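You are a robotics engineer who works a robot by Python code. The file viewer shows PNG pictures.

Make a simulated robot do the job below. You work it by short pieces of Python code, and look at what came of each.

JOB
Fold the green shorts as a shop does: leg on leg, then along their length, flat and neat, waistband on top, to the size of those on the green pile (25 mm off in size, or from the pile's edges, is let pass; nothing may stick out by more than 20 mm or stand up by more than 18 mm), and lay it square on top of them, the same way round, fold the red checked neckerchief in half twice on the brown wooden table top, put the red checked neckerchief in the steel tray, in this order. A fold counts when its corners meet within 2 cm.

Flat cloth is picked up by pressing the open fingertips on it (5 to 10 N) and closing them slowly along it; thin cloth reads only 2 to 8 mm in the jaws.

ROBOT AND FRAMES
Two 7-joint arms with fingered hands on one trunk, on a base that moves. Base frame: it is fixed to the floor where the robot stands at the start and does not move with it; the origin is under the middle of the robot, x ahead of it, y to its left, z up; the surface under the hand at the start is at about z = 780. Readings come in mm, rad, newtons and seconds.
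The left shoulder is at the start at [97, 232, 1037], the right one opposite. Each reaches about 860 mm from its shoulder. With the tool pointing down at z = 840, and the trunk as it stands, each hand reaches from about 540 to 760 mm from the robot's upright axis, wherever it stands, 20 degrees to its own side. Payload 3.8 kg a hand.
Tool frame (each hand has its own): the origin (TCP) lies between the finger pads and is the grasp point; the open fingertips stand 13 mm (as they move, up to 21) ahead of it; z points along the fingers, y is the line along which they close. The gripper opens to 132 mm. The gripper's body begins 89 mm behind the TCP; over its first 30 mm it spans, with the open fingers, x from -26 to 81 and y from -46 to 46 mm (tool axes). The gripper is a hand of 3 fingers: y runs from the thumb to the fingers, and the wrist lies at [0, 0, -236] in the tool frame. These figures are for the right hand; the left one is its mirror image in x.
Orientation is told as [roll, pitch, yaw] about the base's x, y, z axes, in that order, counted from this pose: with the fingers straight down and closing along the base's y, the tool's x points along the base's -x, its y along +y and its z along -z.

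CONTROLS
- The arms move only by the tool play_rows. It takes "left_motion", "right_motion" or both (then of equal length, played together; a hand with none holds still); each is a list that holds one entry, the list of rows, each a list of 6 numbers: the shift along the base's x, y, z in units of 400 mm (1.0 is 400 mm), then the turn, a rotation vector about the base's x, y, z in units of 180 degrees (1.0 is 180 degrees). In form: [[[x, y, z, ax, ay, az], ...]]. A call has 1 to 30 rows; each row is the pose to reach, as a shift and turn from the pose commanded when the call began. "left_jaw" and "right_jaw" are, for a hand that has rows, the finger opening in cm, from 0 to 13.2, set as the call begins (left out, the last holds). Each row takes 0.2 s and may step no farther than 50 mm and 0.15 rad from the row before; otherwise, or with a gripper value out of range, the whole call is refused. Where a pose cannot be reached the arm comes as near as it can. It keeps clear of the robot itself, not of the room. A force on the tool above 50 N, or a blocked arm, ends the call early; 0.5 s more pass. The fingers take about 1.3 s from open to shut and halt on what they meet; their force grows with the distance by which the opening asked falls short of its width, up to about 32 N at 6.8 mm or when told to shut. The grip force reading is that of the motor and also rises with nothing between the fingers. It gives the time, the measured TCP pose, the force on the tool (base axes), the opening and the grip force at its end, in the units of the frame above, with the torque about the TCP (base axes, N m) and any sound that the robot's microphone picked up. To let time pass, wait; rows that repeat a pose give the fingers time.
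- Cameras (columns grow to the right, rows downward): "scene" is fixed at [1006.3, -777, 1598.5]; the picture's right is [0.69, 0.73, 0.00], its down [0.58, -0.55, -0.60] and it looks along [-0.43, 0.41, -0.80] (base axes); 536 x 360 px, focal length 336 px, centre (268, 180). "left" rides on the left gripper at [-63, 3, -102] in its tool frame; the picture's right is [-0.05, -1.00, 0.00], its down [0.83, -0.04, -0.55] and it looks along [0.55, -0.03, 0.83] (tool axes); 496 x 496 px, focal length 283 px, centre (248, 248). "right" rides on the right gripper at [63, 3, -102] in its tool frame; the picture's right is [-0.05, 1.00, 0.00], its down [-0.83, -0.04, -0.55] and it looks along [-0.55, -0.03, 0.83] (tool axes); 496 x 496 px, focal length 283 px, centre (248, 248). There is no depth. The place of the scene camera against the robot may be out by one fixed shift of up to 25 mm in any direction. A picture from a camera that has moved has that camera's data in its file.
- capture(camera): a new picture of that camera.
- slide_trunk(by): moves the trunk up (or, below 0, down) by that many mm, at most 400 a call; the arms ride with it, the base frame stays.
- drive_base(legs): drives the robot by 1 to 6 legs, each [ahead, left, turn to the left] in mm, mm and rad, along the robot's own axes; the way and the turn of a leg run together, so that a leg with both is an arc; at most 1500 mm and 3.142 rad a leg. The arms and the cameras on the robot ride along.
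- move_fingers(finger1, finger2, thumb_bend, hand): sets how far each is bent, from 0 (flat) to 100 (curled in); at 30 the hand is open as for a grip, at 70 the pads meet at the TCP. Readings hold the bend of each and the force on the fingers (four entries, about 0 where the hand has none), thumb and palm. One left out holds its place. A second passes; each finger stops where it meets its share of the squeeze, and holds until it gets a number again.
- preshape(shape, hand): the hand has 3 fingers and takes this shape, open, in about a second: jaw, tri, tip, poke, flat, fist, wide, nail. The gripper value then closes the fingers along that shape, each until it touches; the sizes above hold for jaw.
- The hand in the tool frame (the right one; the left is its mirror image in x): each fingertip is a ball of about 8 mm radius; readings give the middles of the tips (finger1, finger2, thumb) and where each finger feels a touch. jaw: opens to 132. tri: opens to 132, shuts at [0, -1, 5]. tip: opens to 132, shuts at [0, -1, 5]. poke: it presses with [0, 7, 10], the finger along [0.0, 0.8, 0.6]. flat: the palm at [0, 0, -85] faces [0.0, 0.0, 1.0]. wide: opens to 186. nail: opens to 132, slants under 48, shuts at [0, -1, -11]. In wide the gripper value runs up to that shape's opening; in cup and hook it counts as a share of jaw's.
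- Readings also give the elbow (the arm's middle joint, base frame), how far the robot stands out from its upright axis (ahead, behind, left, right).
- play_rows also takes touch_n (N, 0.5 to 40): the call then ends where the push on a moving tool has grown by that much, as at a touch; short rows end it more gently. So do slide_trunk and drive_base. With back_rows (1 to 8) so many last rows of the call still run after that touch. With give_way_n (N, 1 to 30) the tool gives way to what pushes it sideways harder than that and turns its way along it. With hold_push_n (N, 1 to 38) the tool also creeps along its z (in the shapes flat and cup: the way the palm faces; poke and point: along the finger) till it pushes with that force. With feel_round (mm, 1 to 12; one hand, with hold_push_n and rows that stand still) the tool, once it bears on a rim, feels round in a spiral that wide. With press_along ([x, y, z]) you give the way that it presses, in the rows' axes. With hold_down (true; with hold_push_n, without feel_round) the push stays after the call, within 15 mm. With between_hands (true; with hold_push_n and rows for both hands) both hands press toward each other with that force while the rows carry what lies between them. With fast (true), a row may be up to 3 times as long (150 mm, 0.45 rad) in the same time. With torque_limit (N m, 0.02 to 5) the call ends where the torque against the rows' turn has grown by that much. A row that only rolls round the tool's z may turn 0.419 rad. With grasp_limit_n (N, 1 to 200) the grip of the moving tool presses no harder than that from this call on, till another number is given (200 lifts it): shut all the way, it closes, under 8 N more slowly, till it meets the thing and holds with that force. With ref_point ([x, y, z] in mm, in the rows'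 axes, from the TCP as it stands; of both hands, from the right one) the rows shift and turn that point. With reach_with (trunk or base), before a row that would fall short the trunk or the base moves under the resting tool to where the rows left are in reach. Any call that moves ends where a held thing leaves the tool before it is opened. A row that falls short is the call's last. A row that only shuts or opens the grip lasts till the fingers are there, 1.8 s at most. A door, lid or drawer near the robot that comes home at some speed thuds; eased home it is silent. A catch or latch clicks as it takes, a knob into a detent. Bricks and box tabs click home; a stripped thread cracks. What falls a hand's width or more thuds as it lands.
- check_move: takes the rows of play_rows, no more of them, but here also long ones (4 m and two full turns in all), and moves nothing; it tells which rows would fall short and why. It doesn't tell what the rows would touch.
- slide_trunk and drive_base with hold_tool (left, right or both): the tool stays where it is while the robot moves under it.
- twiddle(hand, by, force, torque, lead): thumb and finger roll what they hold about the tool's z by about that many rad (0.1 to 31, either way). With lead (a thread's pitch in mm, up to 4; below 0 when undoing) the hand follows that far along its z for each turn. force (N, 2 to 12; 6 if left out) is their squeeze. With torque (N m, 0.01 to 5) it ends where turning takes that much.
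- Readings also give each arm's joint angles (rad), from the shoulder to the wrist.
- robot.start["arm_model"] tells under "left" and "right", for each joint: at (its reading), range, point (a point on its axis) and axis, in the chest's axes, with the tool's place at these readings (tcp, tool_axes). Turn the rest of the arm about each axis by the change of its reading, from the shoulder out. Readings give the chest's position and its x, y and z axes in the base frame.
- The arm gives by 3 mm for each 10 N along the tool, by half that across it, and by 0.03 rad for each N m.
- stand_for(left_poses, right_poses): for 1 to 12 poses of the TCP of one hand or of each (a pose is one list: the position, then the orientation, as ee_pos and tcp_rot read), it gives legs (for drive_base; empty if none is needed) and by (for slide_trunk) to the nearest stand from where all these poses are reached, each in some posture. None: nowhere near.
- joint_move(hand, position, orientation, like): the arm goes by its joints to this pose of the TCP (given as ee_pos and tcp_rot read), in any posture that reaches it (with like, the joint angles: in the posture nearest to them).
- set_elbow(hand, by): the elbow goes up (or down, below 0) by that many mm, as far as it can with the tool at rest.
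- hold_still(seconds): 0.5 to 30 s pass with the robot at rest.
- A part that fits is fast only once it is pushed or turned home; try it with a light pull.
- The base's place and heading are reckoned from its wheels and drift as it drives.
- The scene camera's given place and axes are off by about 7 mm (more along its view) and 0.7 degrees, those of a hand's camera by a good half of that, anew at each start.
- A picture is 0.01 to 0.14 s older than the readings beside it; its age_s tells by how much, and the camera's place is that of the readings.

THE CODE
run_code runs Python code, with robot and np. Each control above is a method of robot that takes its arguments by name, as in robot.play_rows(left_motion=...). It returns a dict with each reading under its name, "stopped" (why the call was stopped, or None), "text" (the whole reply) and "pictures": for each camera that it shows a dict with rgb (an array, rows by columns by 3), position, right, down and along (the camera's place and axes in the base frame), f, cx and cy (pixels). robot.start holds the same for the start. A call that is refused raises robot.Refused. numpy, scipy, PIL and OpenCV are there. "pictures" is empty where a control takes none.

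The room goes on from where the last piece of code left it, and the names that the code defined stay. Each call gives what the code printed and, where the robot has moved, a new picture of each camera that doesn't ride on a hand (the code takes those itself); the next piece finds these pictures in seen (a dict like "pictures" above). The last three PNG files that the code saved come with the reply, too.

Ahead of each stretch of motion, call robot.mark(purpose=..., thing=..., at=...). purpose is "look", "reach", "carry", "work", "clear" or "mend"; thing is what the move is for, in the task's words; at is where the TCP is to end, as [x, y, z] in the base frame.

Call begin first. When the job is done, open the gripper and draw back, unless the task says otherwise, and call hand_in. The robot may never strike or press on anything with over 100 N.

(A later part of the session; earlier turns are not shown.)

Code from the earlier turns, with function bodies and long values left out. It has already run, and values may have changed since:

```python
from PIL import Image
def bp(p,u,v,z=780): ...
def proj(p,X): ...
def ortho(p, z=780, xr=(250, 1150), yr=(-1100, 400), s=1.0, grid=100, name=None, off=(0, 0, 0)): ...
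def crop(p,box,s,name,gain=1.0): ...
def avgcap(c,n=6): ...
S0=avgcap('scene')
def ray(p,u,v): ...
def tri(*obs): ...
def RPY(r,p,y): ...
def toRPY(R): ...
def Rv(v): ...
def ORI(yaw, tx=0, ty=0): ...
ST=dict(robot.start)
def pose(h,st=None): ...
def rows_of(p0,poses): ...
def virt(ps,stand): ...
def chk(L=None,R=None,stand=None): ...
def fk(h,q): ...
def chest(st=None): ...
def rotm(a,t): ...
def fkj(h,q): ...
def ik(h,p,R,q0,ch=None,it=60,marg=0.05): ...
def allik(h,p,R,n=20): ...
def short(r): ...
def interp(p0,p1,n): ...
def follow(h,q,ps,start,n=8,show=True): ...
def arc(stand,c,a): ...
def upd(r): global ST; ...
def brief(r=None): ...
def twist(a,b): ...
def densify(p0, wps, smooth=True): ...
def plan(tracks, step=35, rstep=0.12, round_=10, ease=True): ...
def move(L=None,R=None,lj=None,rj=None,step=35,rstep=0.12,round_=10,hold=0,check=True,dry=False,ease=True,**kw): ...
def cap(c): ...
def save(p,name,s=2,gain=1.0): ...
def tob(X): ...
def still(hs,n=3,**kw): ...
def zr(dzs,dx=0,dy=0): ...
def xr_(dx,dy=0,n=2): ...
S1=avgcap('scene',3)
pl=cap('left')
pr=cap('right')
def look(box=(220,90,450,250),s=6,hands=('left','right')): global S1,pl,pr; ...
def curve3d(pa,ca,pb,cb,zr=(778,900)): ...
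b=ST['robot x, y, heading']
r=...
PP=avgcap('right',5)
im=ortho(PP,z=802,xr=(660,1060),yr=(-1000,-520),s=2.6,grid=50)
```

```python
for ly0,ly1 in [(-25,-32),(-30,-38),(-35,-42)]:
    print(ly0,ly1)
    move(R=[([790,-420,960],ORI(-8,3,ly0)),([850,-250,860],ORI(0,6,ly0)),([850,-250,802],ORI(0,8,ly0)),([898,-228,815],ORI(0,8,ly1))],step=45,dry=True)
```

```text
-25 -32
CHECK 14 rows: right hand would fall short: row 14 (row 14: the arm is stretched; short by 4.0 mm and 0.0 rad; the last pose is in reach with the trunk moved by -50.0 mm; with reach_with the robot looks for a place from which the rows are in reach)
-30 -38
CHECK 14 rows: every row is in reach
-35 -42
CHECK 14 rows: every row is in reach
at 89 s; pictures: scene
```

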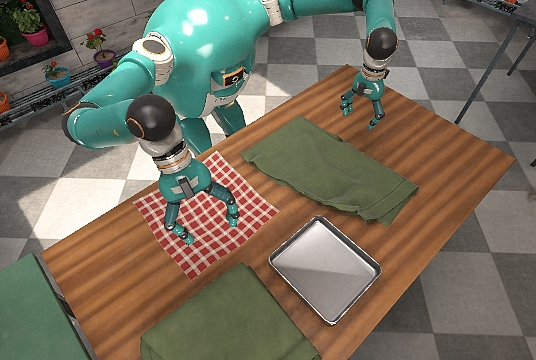

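```python
robot.mark(purpose='mend',thing='green shorts',at=[845,-250,850])
r=move(R=[([780,-420,950],ORI(-8,3,-26)),([838,-250,850],ORI(0,6,-27))],rj=4.0,step=45)
look(box=(320,150,440,240),s=10,hands=('right',))
ortho(pr,z=786,xr=(700,1000),yr=(-380,-20),s=3,grid=20,name='o1.png')
```

```text
stopped: None | t 91.3 []
left [655.6, -62.2, 914.9] [ 0.   0.  89.8] F [3.0, -0.7, 2.8] open 69.1 gf 0.0 ff [0.1, 0.0, 0.0, 0.1, 0.0, 0.0] q [ 2.3   1.01 -1.48  1.43 -1.28  1.62  0.9 ]
right [837.8, -249.4, 850.3] [  6.1 -26.9  -1.4] F [-0.3, 1.0, 0.3] open 39.4 gf 0.0 ff [0.0, 0.0, 0.0, 0.0, 0.0, 0.0] q [ 1.96  0.55 -0.96  0.93  1.04 -1.36 -0.8 ]
base [73.9, -213.2, 0.017] chest [126.3, -214.4, 1025.5]
at 91 s; pictures: scene, c1.png, r.png, o1.png
```

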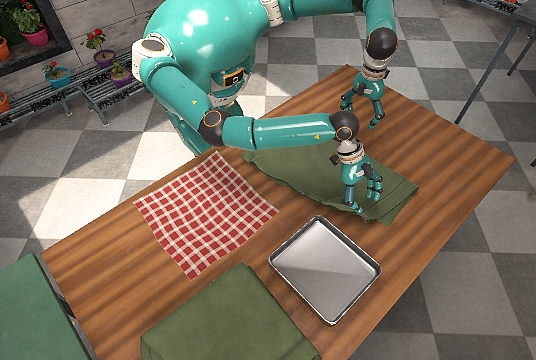

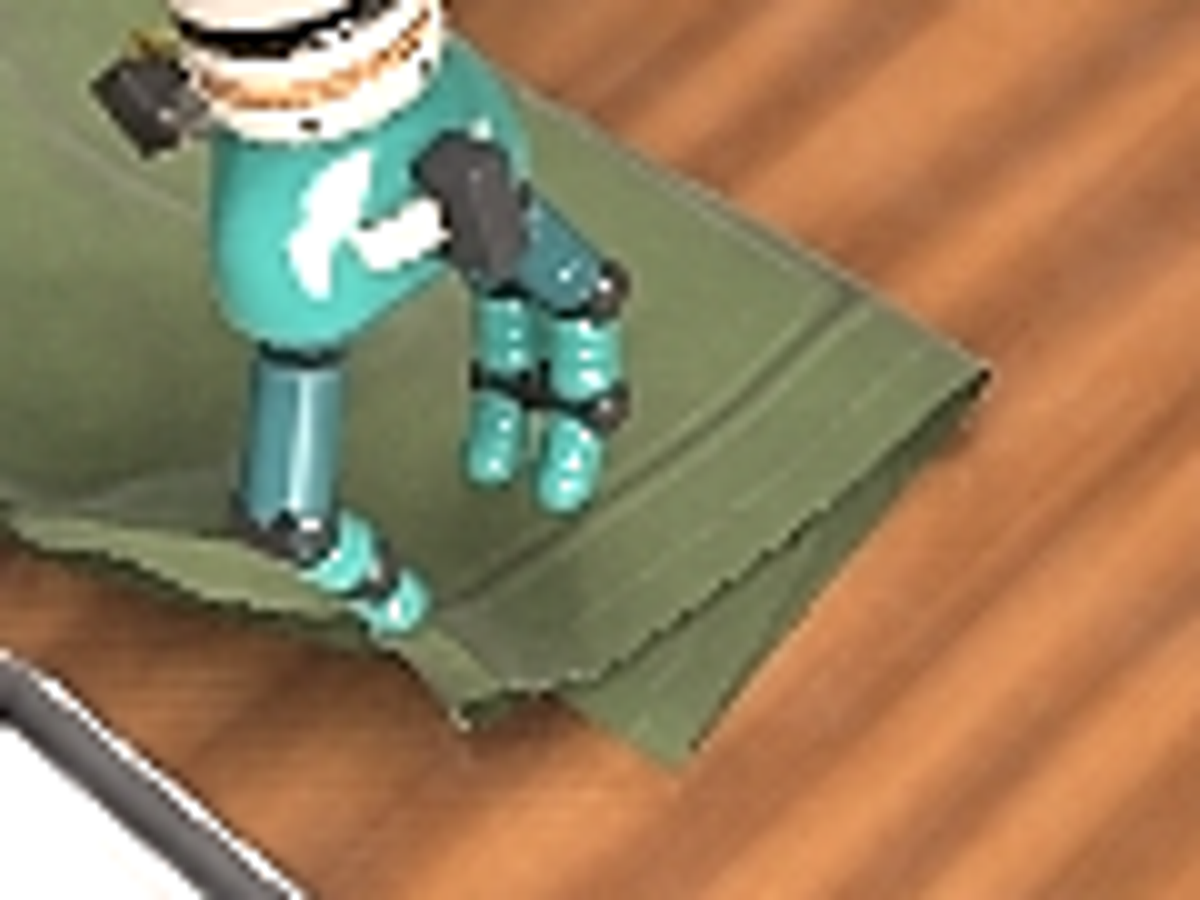

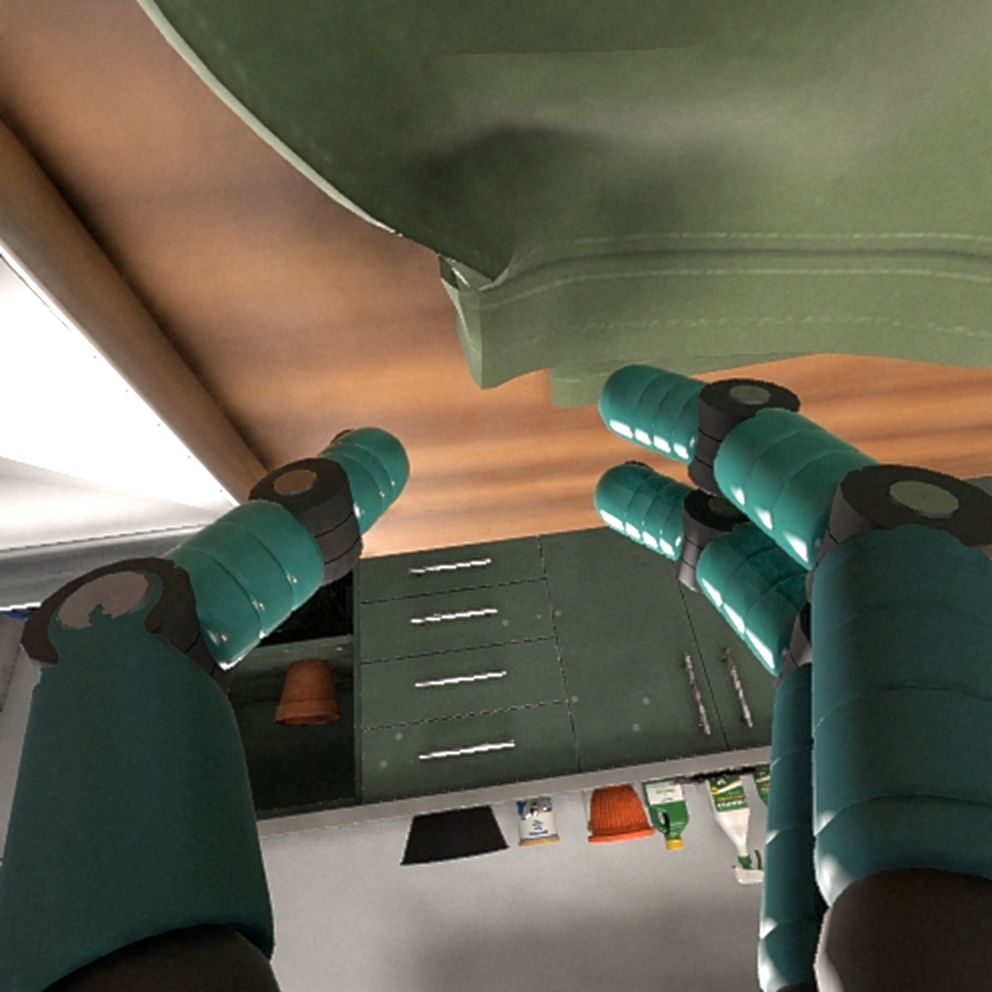

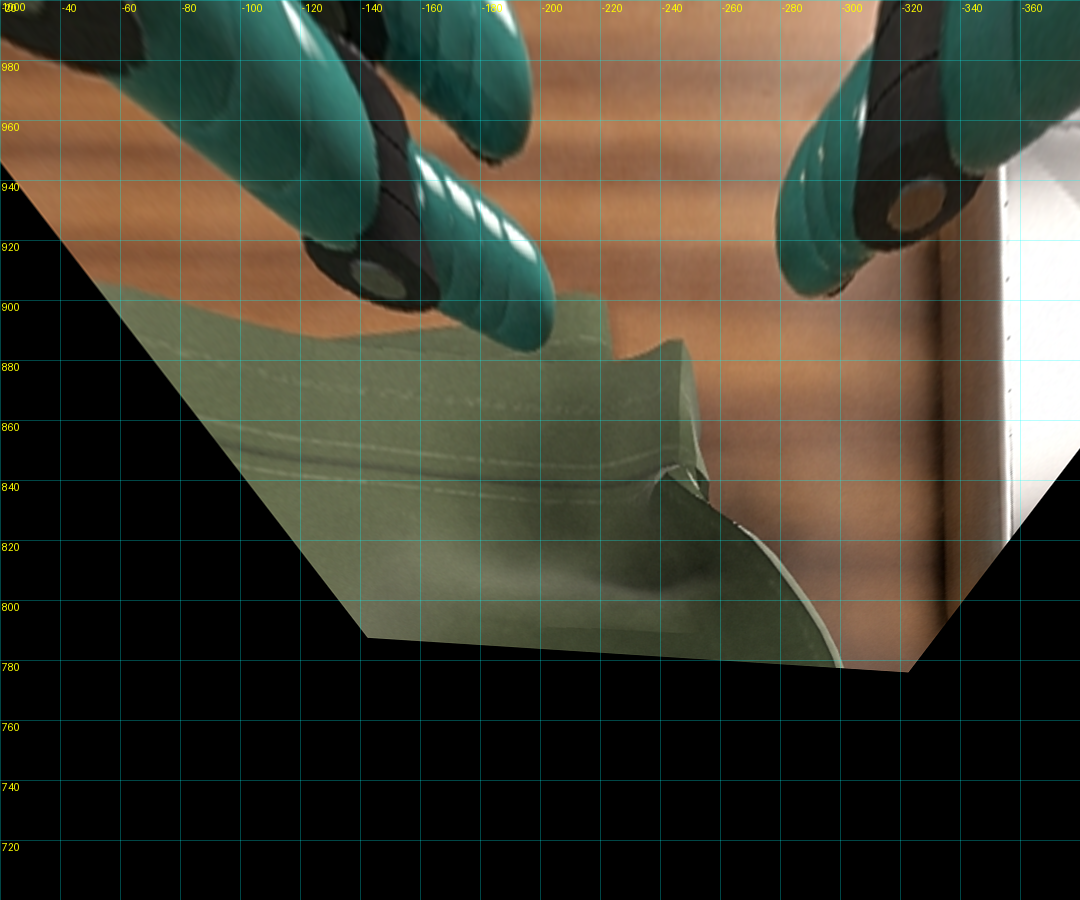

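```python
r=move(R=[([846,-254,820],ORI(0,7,-27)),([847,-254,799],ORI(0,7,-27))],rj=3.0,step=14)
a=cap('right')
r=move(R=[([847,-244,799],ORI(0,7,-27))],rj=0,step=5,hold=4)
look(box=(320,150,440,240),s=10,hands=('right',)); save(a,'m.png',2,1.2)
```

```text
stopped: None | t 92.9 []
left [655.5, -62.2, 914.6] [ 0.1  0.  89.8] F [2.7, -0.9, 3.0] open 69.1 gf 0.1 ff [0.1, 0.1, 0.0, 0.0, 0.0, 0.0] q [ 2.3   1.01 -1.48  1.43 -1.28  1.62  0.9 ]
right [847.0, -254.9, 798.5] [  7.4 -26.9  -1.6] F [-0.3, 1.2, 0.2] open 29.3 gf 0.1 ff [0.1, 0.0, 0.1, 0.0, 0.0, 0.0] q [ 1.9   0.54 -1.    0.87  1.05 -1.24 -0.83]
base [73.9, -213.2, 0.017] chest [126.3, -214.5, 1025.5]
stopped: None | t 94.9 []
left [655.5, -62.2, 914.8] [ 0.   0.  89.8] F [3.2, -0.7, 3.0] open 69.1 gf 0.0 ff [0.0, 0.0, 0.0, 0.0, 0.0, 0.0] q [ 2.3   1.01 -1.48  1.43 -1.28  1.62  0.9 ]
right [846.8, -243.5, 799.3] [  7.9 -26.6  -1.8] F [-0.4, 1.3, 0.9] open 0.0 gf 28.8 ff [0.1, 0.0, 0.0, 0.0, 0.0, 0.0] q [ 1.92  0.51 -0.99  0.84  1.06 -1.24 -0.83]
base [73.9, -213.2, 0.017] chest [126.3, -214.4, 1025.5]
at 95 s; pictures: scene, c1.png, r.png, m.png
```

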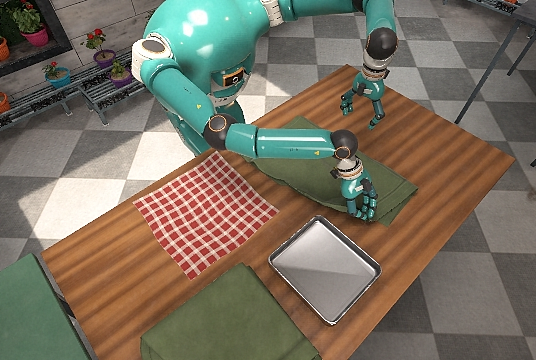

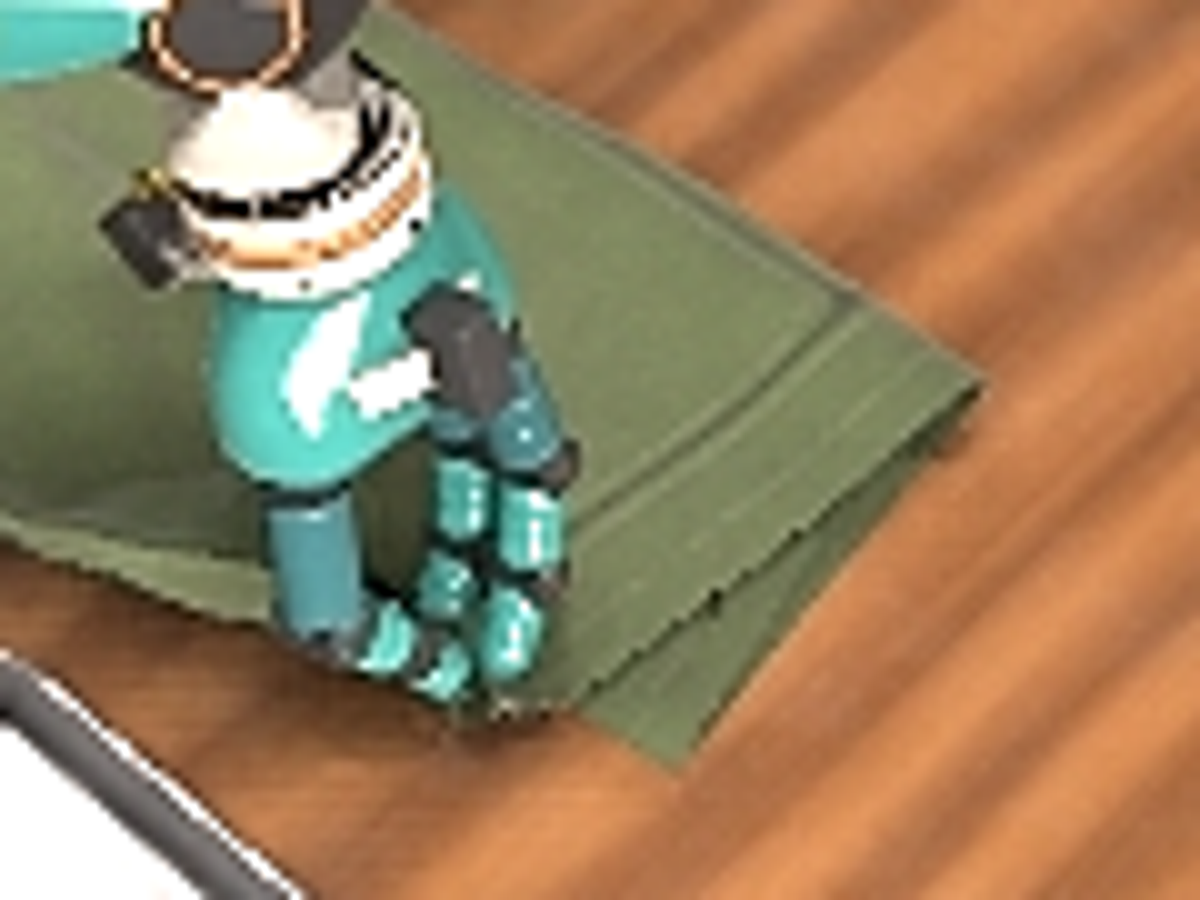

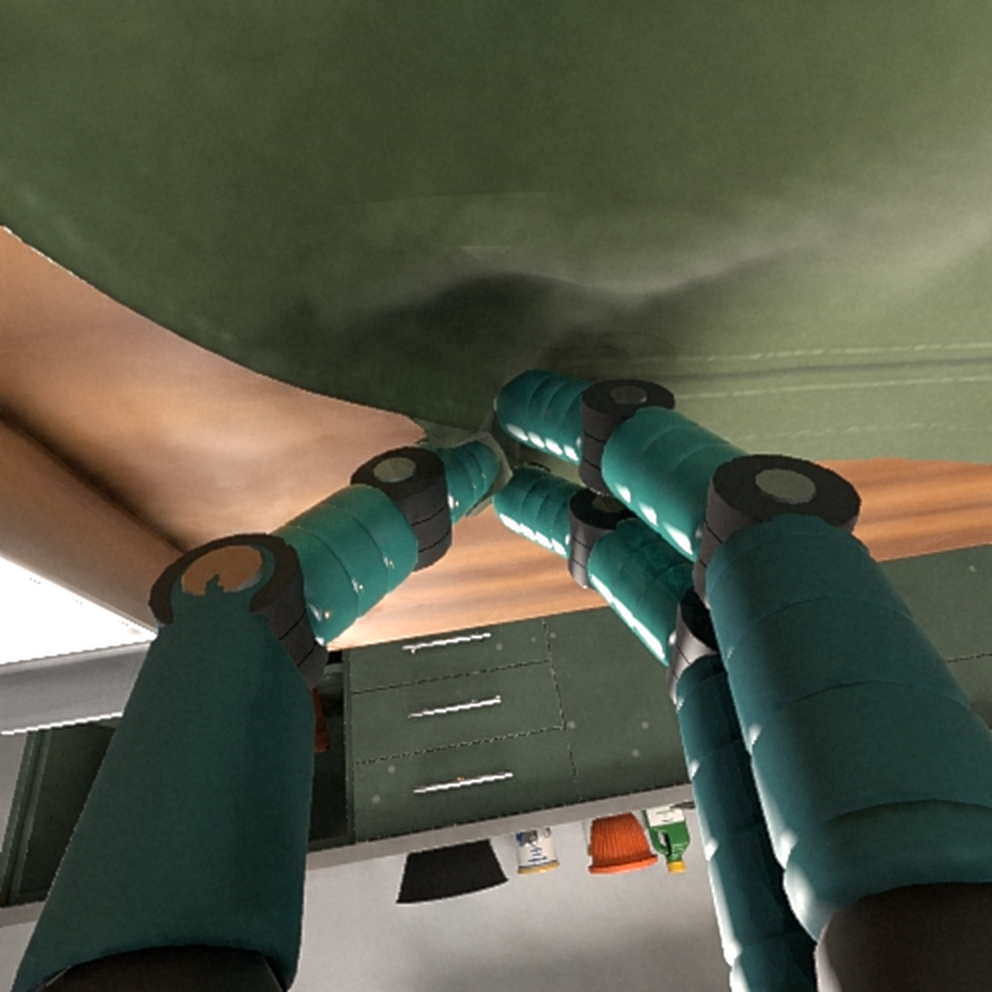

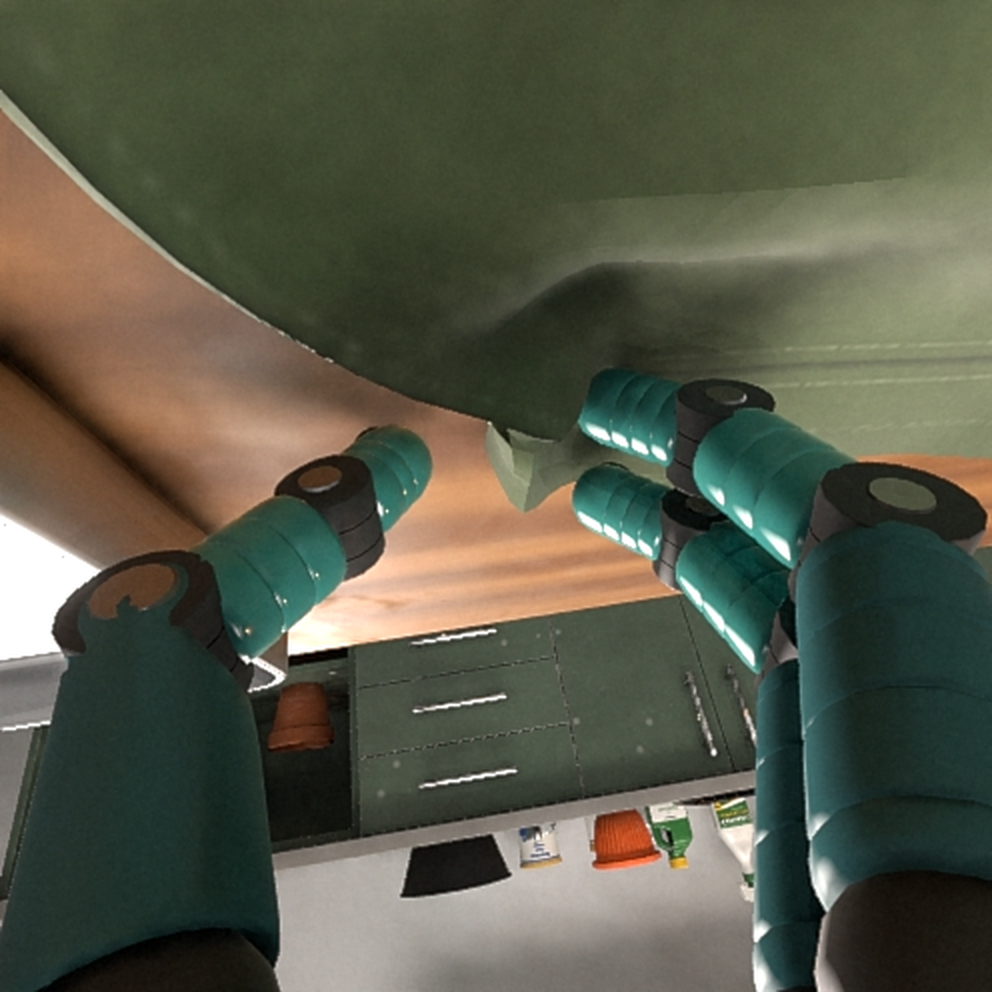

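```python
robot.mark(purpose='work',thing='green shorts',at=[889,-207,810])
r=move(R=[([864,-224,835],ORI(4,10,-31)),([891,-196,842],ORI(6,12,-36)),([889,-205,812],ORI(6,18,-35))],step=12,rstep=0.08)
look(box=(220,90,450,240),hands=('left','right'))
```

```text
stopped: None | t 97.6 []
left [655.6, -62.3, 914.8] [ 0.   0.  89.8] F [3.0, -0.4, 2.6] open 69.1 gf 0.0 ff [0.1, 0.1, 0.0, 0.0, 0.1, 0.0] q [ 2.3   1.01 -1.48  1.43 -1.28  1.62  0.9 ]
right [889.2, -205.4, 812.2] [ 16.8 -36.6   0.1] F [-0.6, 1.6, 0.6] open 0.0 gf 31.9 ff [0.0, 0.0, 0.1, 0.1, 0.0, 0.1] q [ 1.91  0.44 -0.92  0.69  1.06 -0.97 -1.01]
base [73.9, -213.2, 0.017] chest [126.3, -214.5, 1025.5]
at 98 s; pictures: scene, c1.png, l.png, r.png
```

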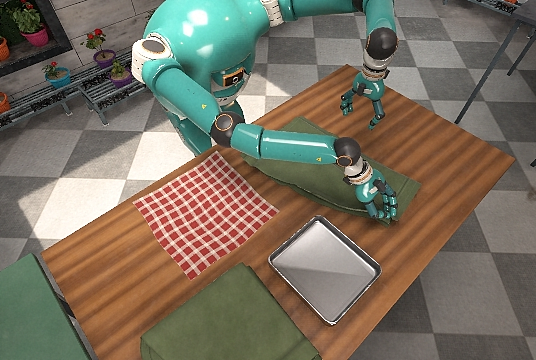

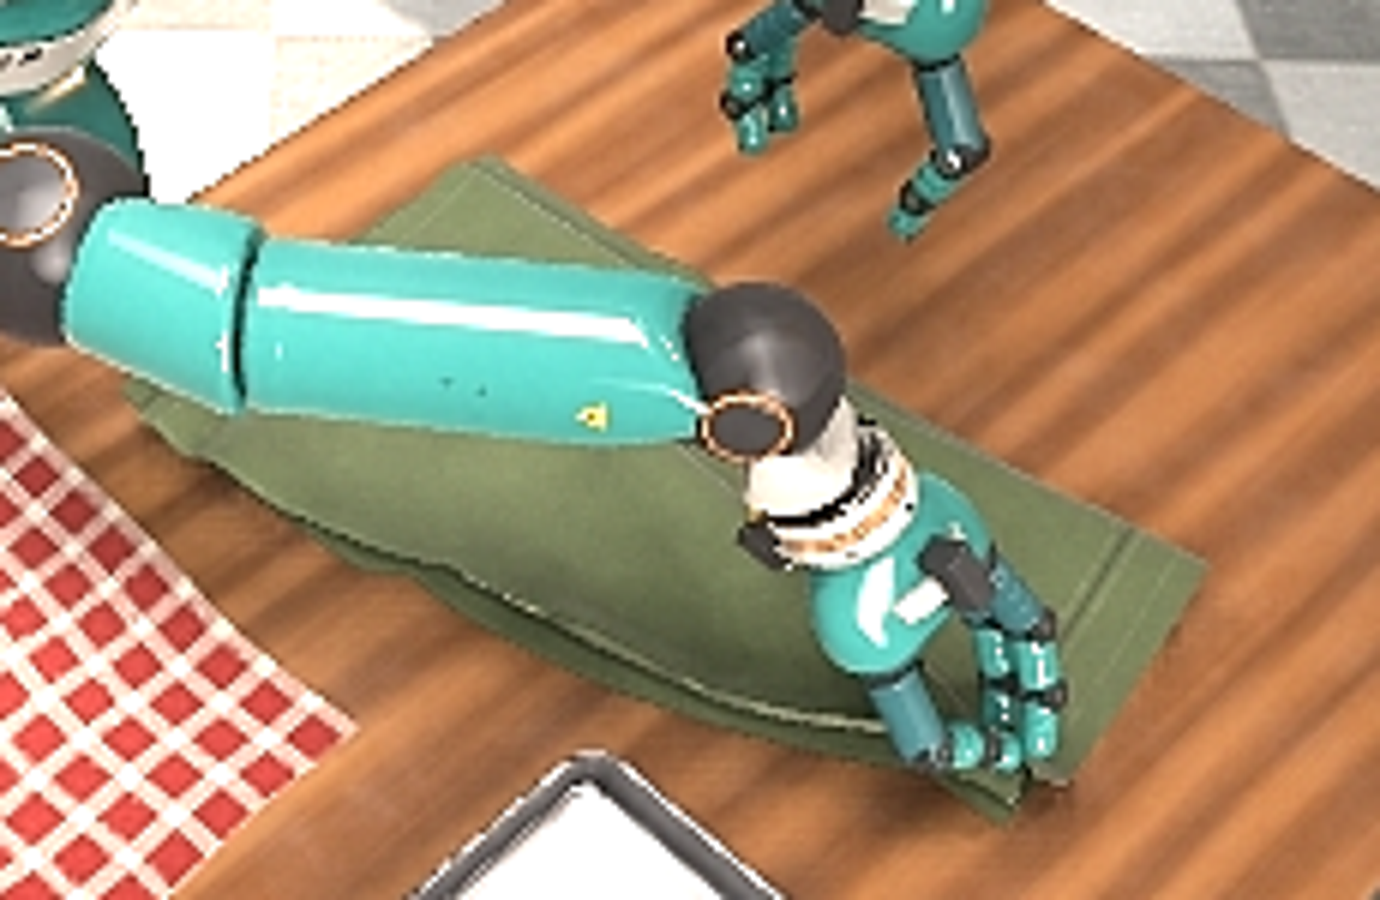

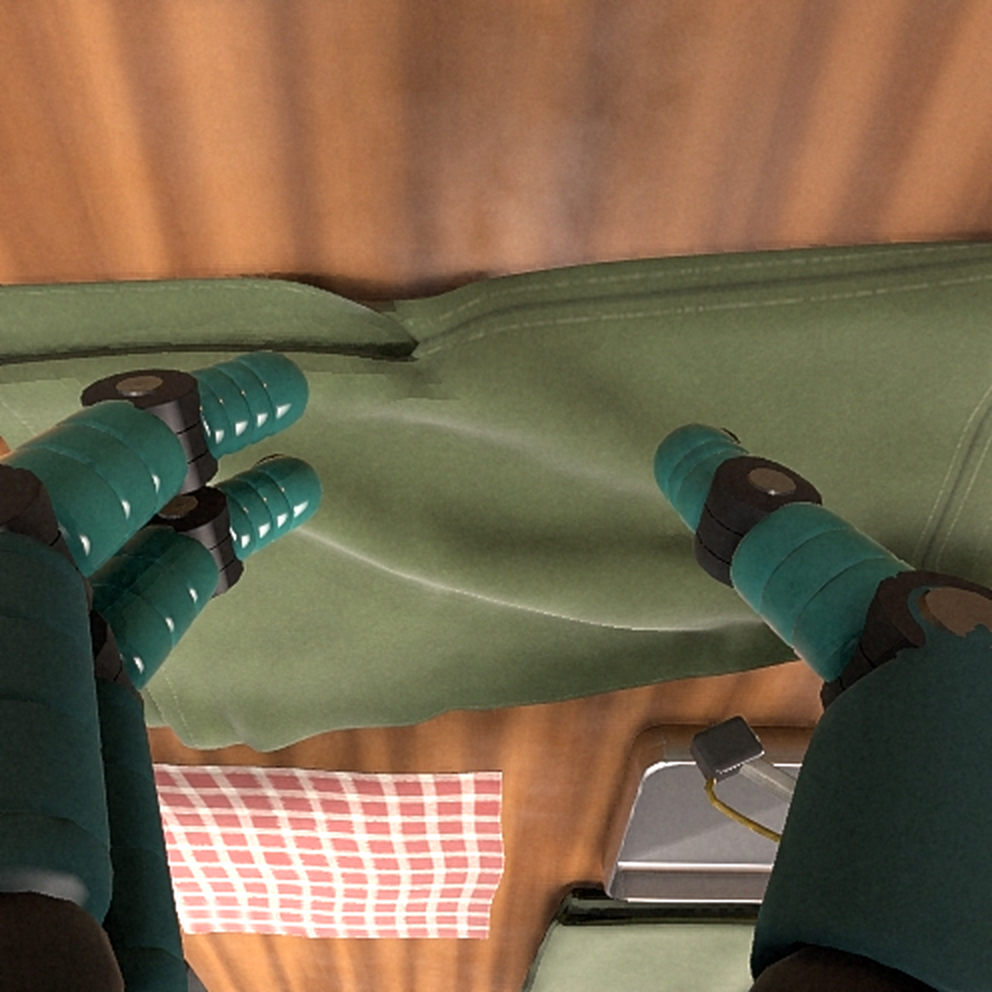

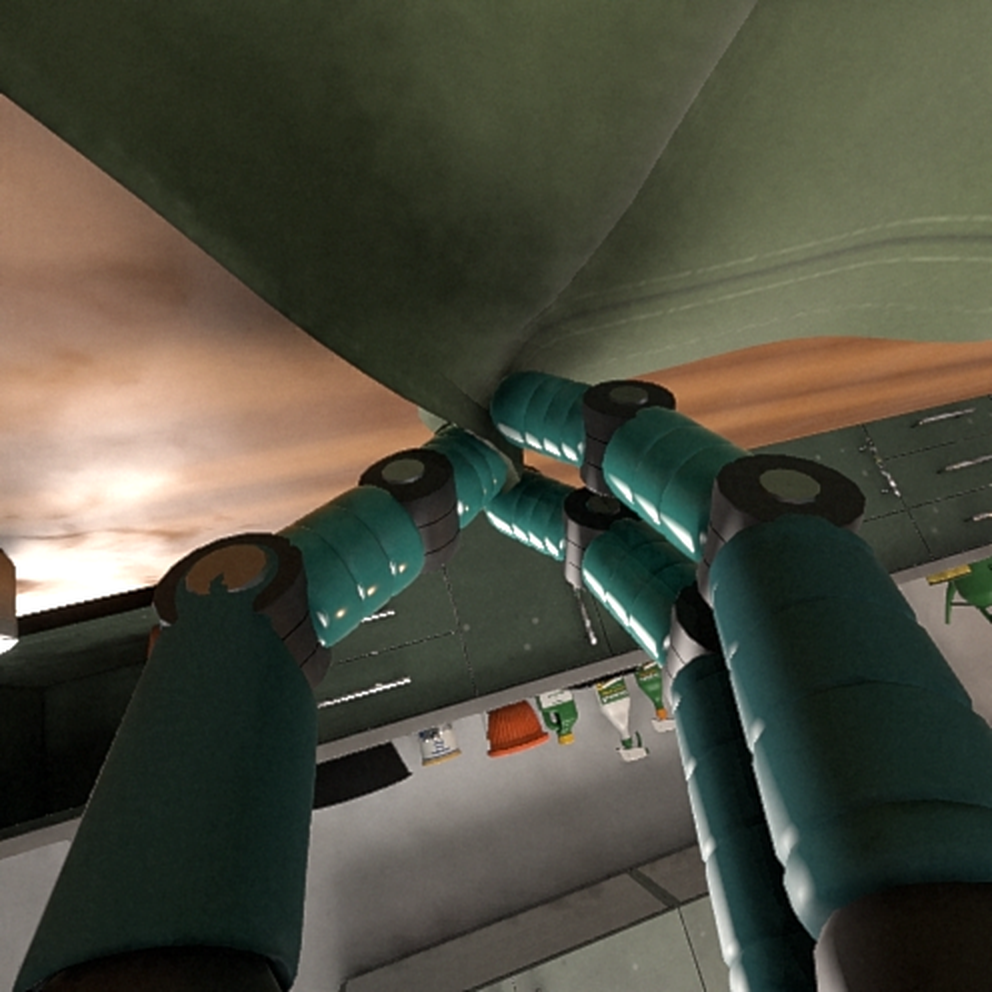

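```python
r=move(R=[([880,-216,806],ORI(6,18,-33))],step=8)
robot.mark(purpose='clear',thing='green shorts',at=[645,-305,900])
r=move(R=[([878,-228,807],ORI(6,14,-32))],rj=3.5,hold=1,step=6)
r=move(R=[([866,-245,845],ORI(0,8,-29)),([760,-310,900],ORI(-40,0,-15)),([645,-305,900],ORI(-90,0,0))],rj=7.0,step=35,rstep=0.135)
look(box=(220,90,450,240),hands=('right',))
ortho(S1,z=790,xr=(400,950),yr=(-400,20),s=2,grid=50,name='o2.png')
```

```text
stopped: None | t 99.0 []
left [655.6, -62.2, 914.8] [ 0.   0.  89.8] F [3.3, -0.6, 2.7] open 69.1 gf 0.1 ff [0.0, 0.0, 0.0, 0.0, 0.1, 0.0] q [ 2.3   1.01 -1.48  1.43 -1.28  1.62  0.9 ]
right [880.1, -215.3, 806.2] [ 16.3 -34.4   0.9] F [-0.4, 1.7, 0.7] open 0.0 gf 32.6 ff [0.0, 0.1, 0.0, 0.1, 0.0, 0.0] q [ 1.89  0.47 -0.92  0.74  1.08 -1.01 -1.01]
base [73.9, -213.2, 0.017] chest [126.3, -214.4, 1025.5]
stopped: None | t 100.1 []
left [655.6, -62.2, 914.8] [ 0.   0.  89.8] F [3.3, -0.7, 2.7] open 69.1 gf 0.0 ff [0.1, 0.0, 0.0, 0.1, 0.0, 0.0] q [ 2.3   1.01 -1.48  1.43 -1.28  1.62  0.9 ]
right [878.4, -228.0, 806.9] [ 12.3 -32.8   2.6] F [-0.3, 1.5, 0.4] open 36.3 gf 0.0 ff [0.0, 0.1, 0.0, 0.0, 0.0, 0.0] q [ 1.91  0.47 -0.93  0.72  1.07 -1.07 -1.03]
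base [73.9, -213.2, 0.017] chest [126.3, -214.4, 1025.5]
stopped: None | t 103.6 []
left [655.6, -62.1, 915.1] [ 0.   0.  89.8] F [3.5, -0.9, 2.7] open 69.1 gf 0.1 ff [0.0, 0.0, 0.0, 0.0, 0.0, 0.0] q [ 2.3   1.01 -1.48  1.43 -1.28  1.61  0.9 ]
right [644.2, -305.8, 900.2] [ -0.2  -0.3 -90.2] F [-1.6, -0.2, -1.4] open 69.1 gf 0.1 ff [0.1, 0.0, 0.0, 0.1, 0.0, 0.0] q [ 2.09  0.89 -1.14  1.47  1.66 -1.78  1.09]
base [73.9, -213.2, 0.017] chest [125.7, -214.5, 1028.3]
at 104 s; pictures: scene, c1.png, r.png, o2.png
```

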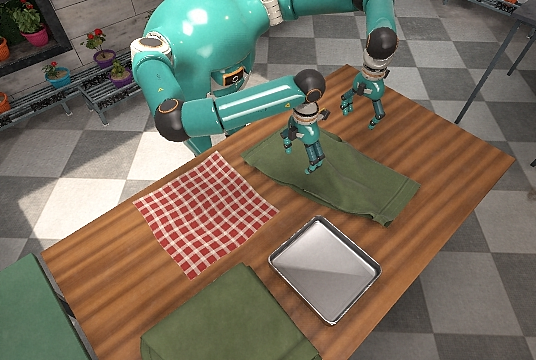

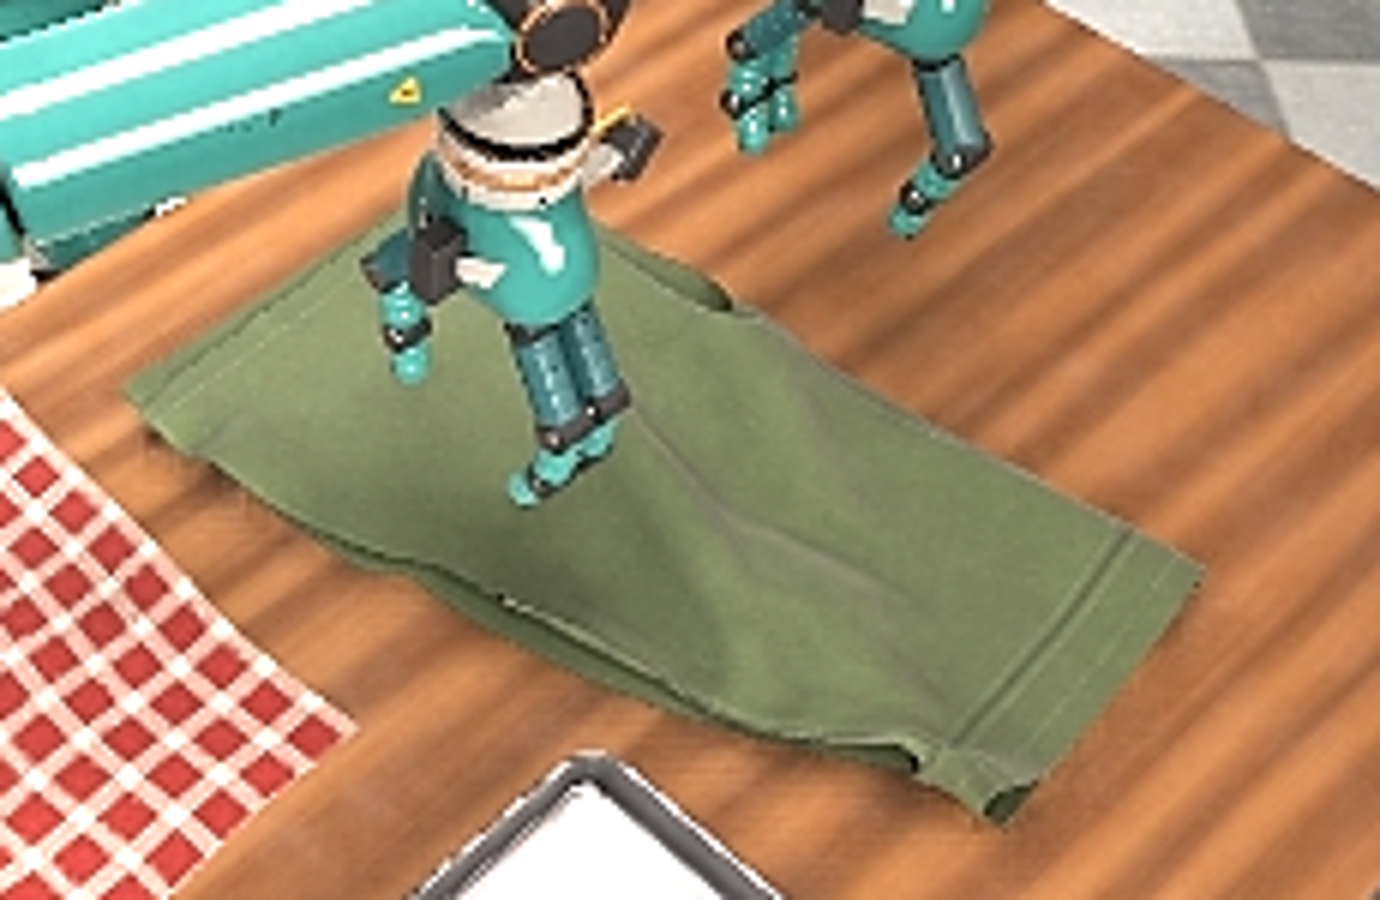

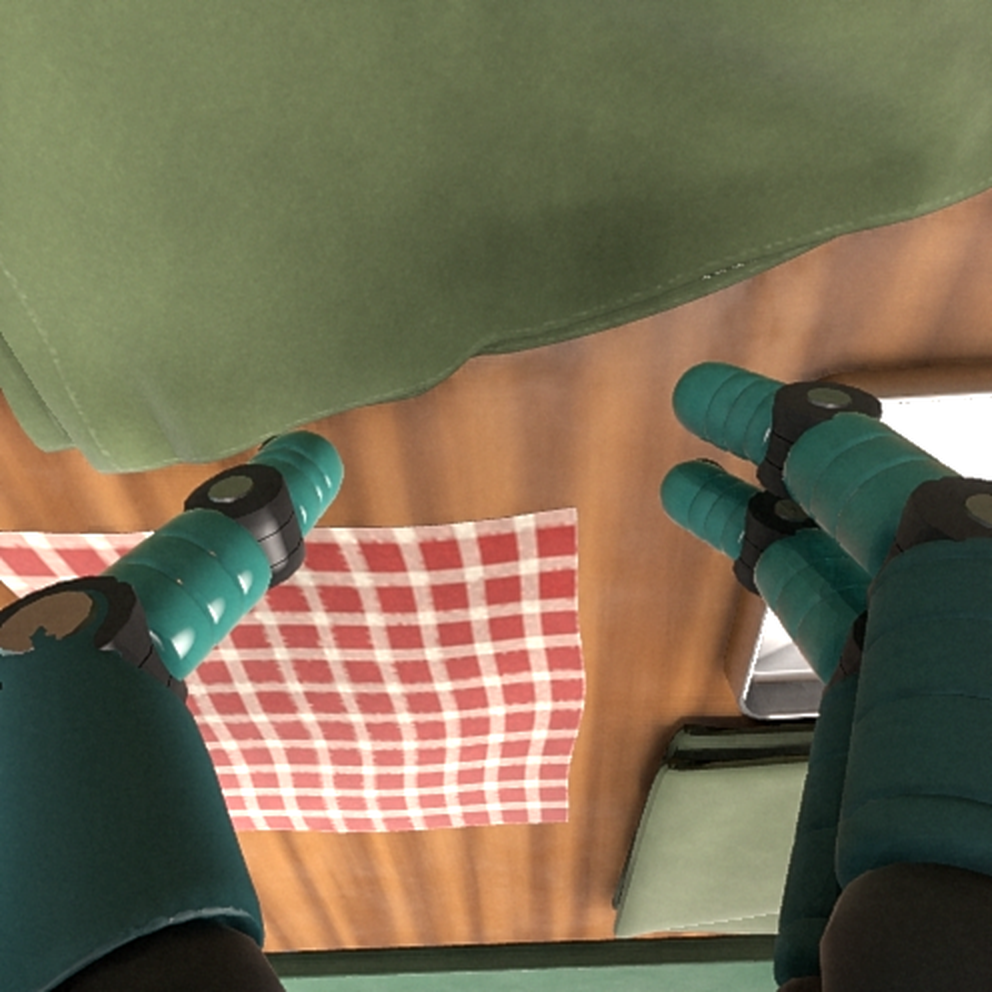

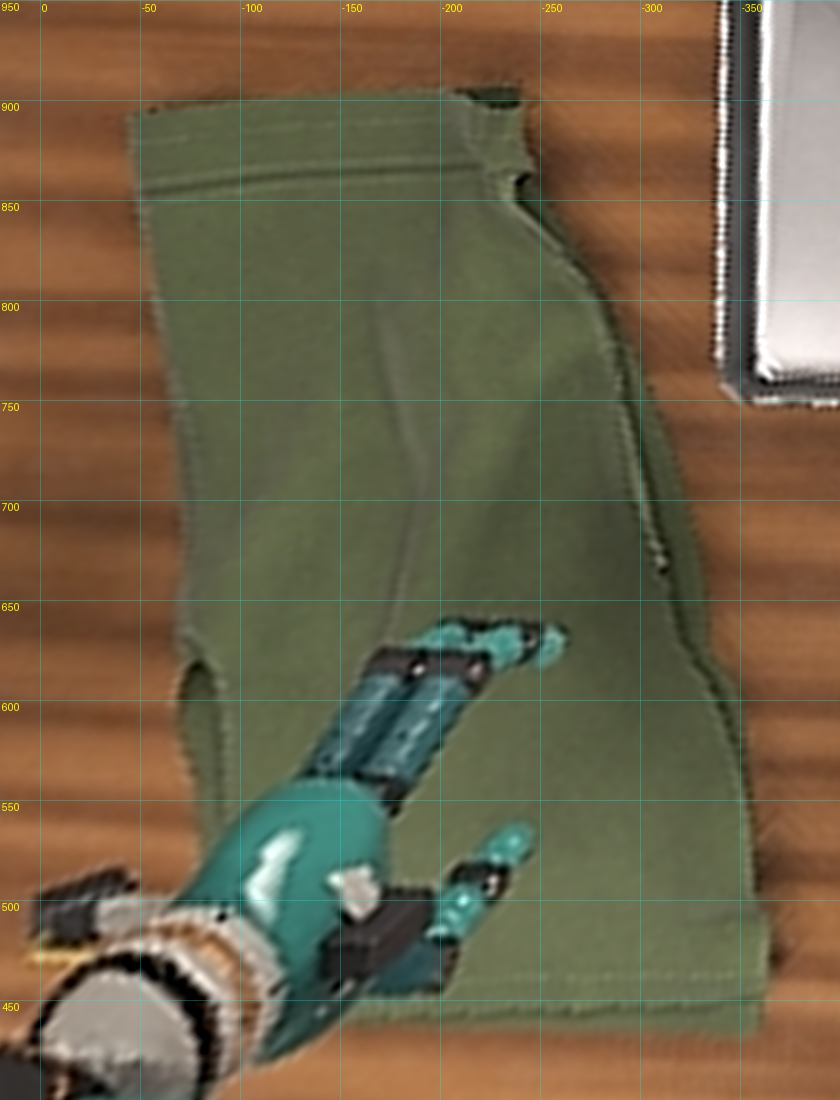

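```python
print('notch R',bp(pr,470/2,357/2,788),'edge',bp(pr,600/2,332/2,783),bp(pr,600/2,312/2,795))
print('crotch L',bp(pl,415/2,357/2,798),'fold',bp(pl,560/2,264/2,790))
robot.mark(purpose='reach',thing='green shorts',at=[641,-90,795])
r=move(L=[([641,-90,850],ORI(90)),([640,-90,800],ORI(90))],R=[([644,-299,845],ORI(-90)),([644,-299,797],ORI(-90))],step=25)
r=still(['left','right'],4,hold_push_n=10)
look(box=(220,90,450,240))
```

```text
notch R [ 633.31948949 -320.21894736  788.        ] edge [ 684.34062868 -314.73818916  783.        ] [ 682.03801428 -303.4463634   795.        ]
crotch L [623.60848881 -80.90551238 798.        ] fold [678.5329987  -44.71300756 790.        ]
stopped: None | t 105.3 []
left [639.7, -90.6, 800.0] [ 0.  -0.1 90.3] F [3.1, -0.8, 3.2] open 69.1 gf 0.0 ff [0.0, 0.0, 0.1, 0.1, 0.2, 0.0] q [ 2.15  0.96 -1.56  1.56 -1.39  1.4   1.03]
right [643.9, -298.5, 796.1] [ -0.3   0.4 -90.1] F [-1.3, -0.4, -0.8] open 69.1 gf 0.0 ff [0.1, 0.0, 0.0, 0.0, 0.0, 0.0] q [ 1.93  0.86 -1.21  1.52  1.55 -1.6   1.1 ]
base [73.9, -213.2, 0.017] chest [126.3, -214.5, 1026.2]
stopped: None | t 106.6 []
left [639.6, -90.9, 796.4] [ 0.1  0.  90.3] F [3.3, -1.1, 7.9] open 69.5 gf 0.0 ff [0.1, 0.1, 0.0, 0.0, 0.1, 0.1] q [ 2.14  0.95 -1.56  1.55 -1.4   1.39  1.03]
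right [644.4, -298.8, 792.2] [  0.1   0.6 -90.1] F [-2.6, -2.7, 11.2] open 69.3 gf 0.0 ff [0.0, 0.0, 0.0, 0.0, 0.0, 0.0] q [ 1.92  0.86 -1.21  1.52  1.54 -1.59  1.1 ]
base [73.9, -213.2, 0.017] chest [125.1, -214.9, 1026.0]
at 107 s; pictures: scene, c1.png, l.png, r.png
```

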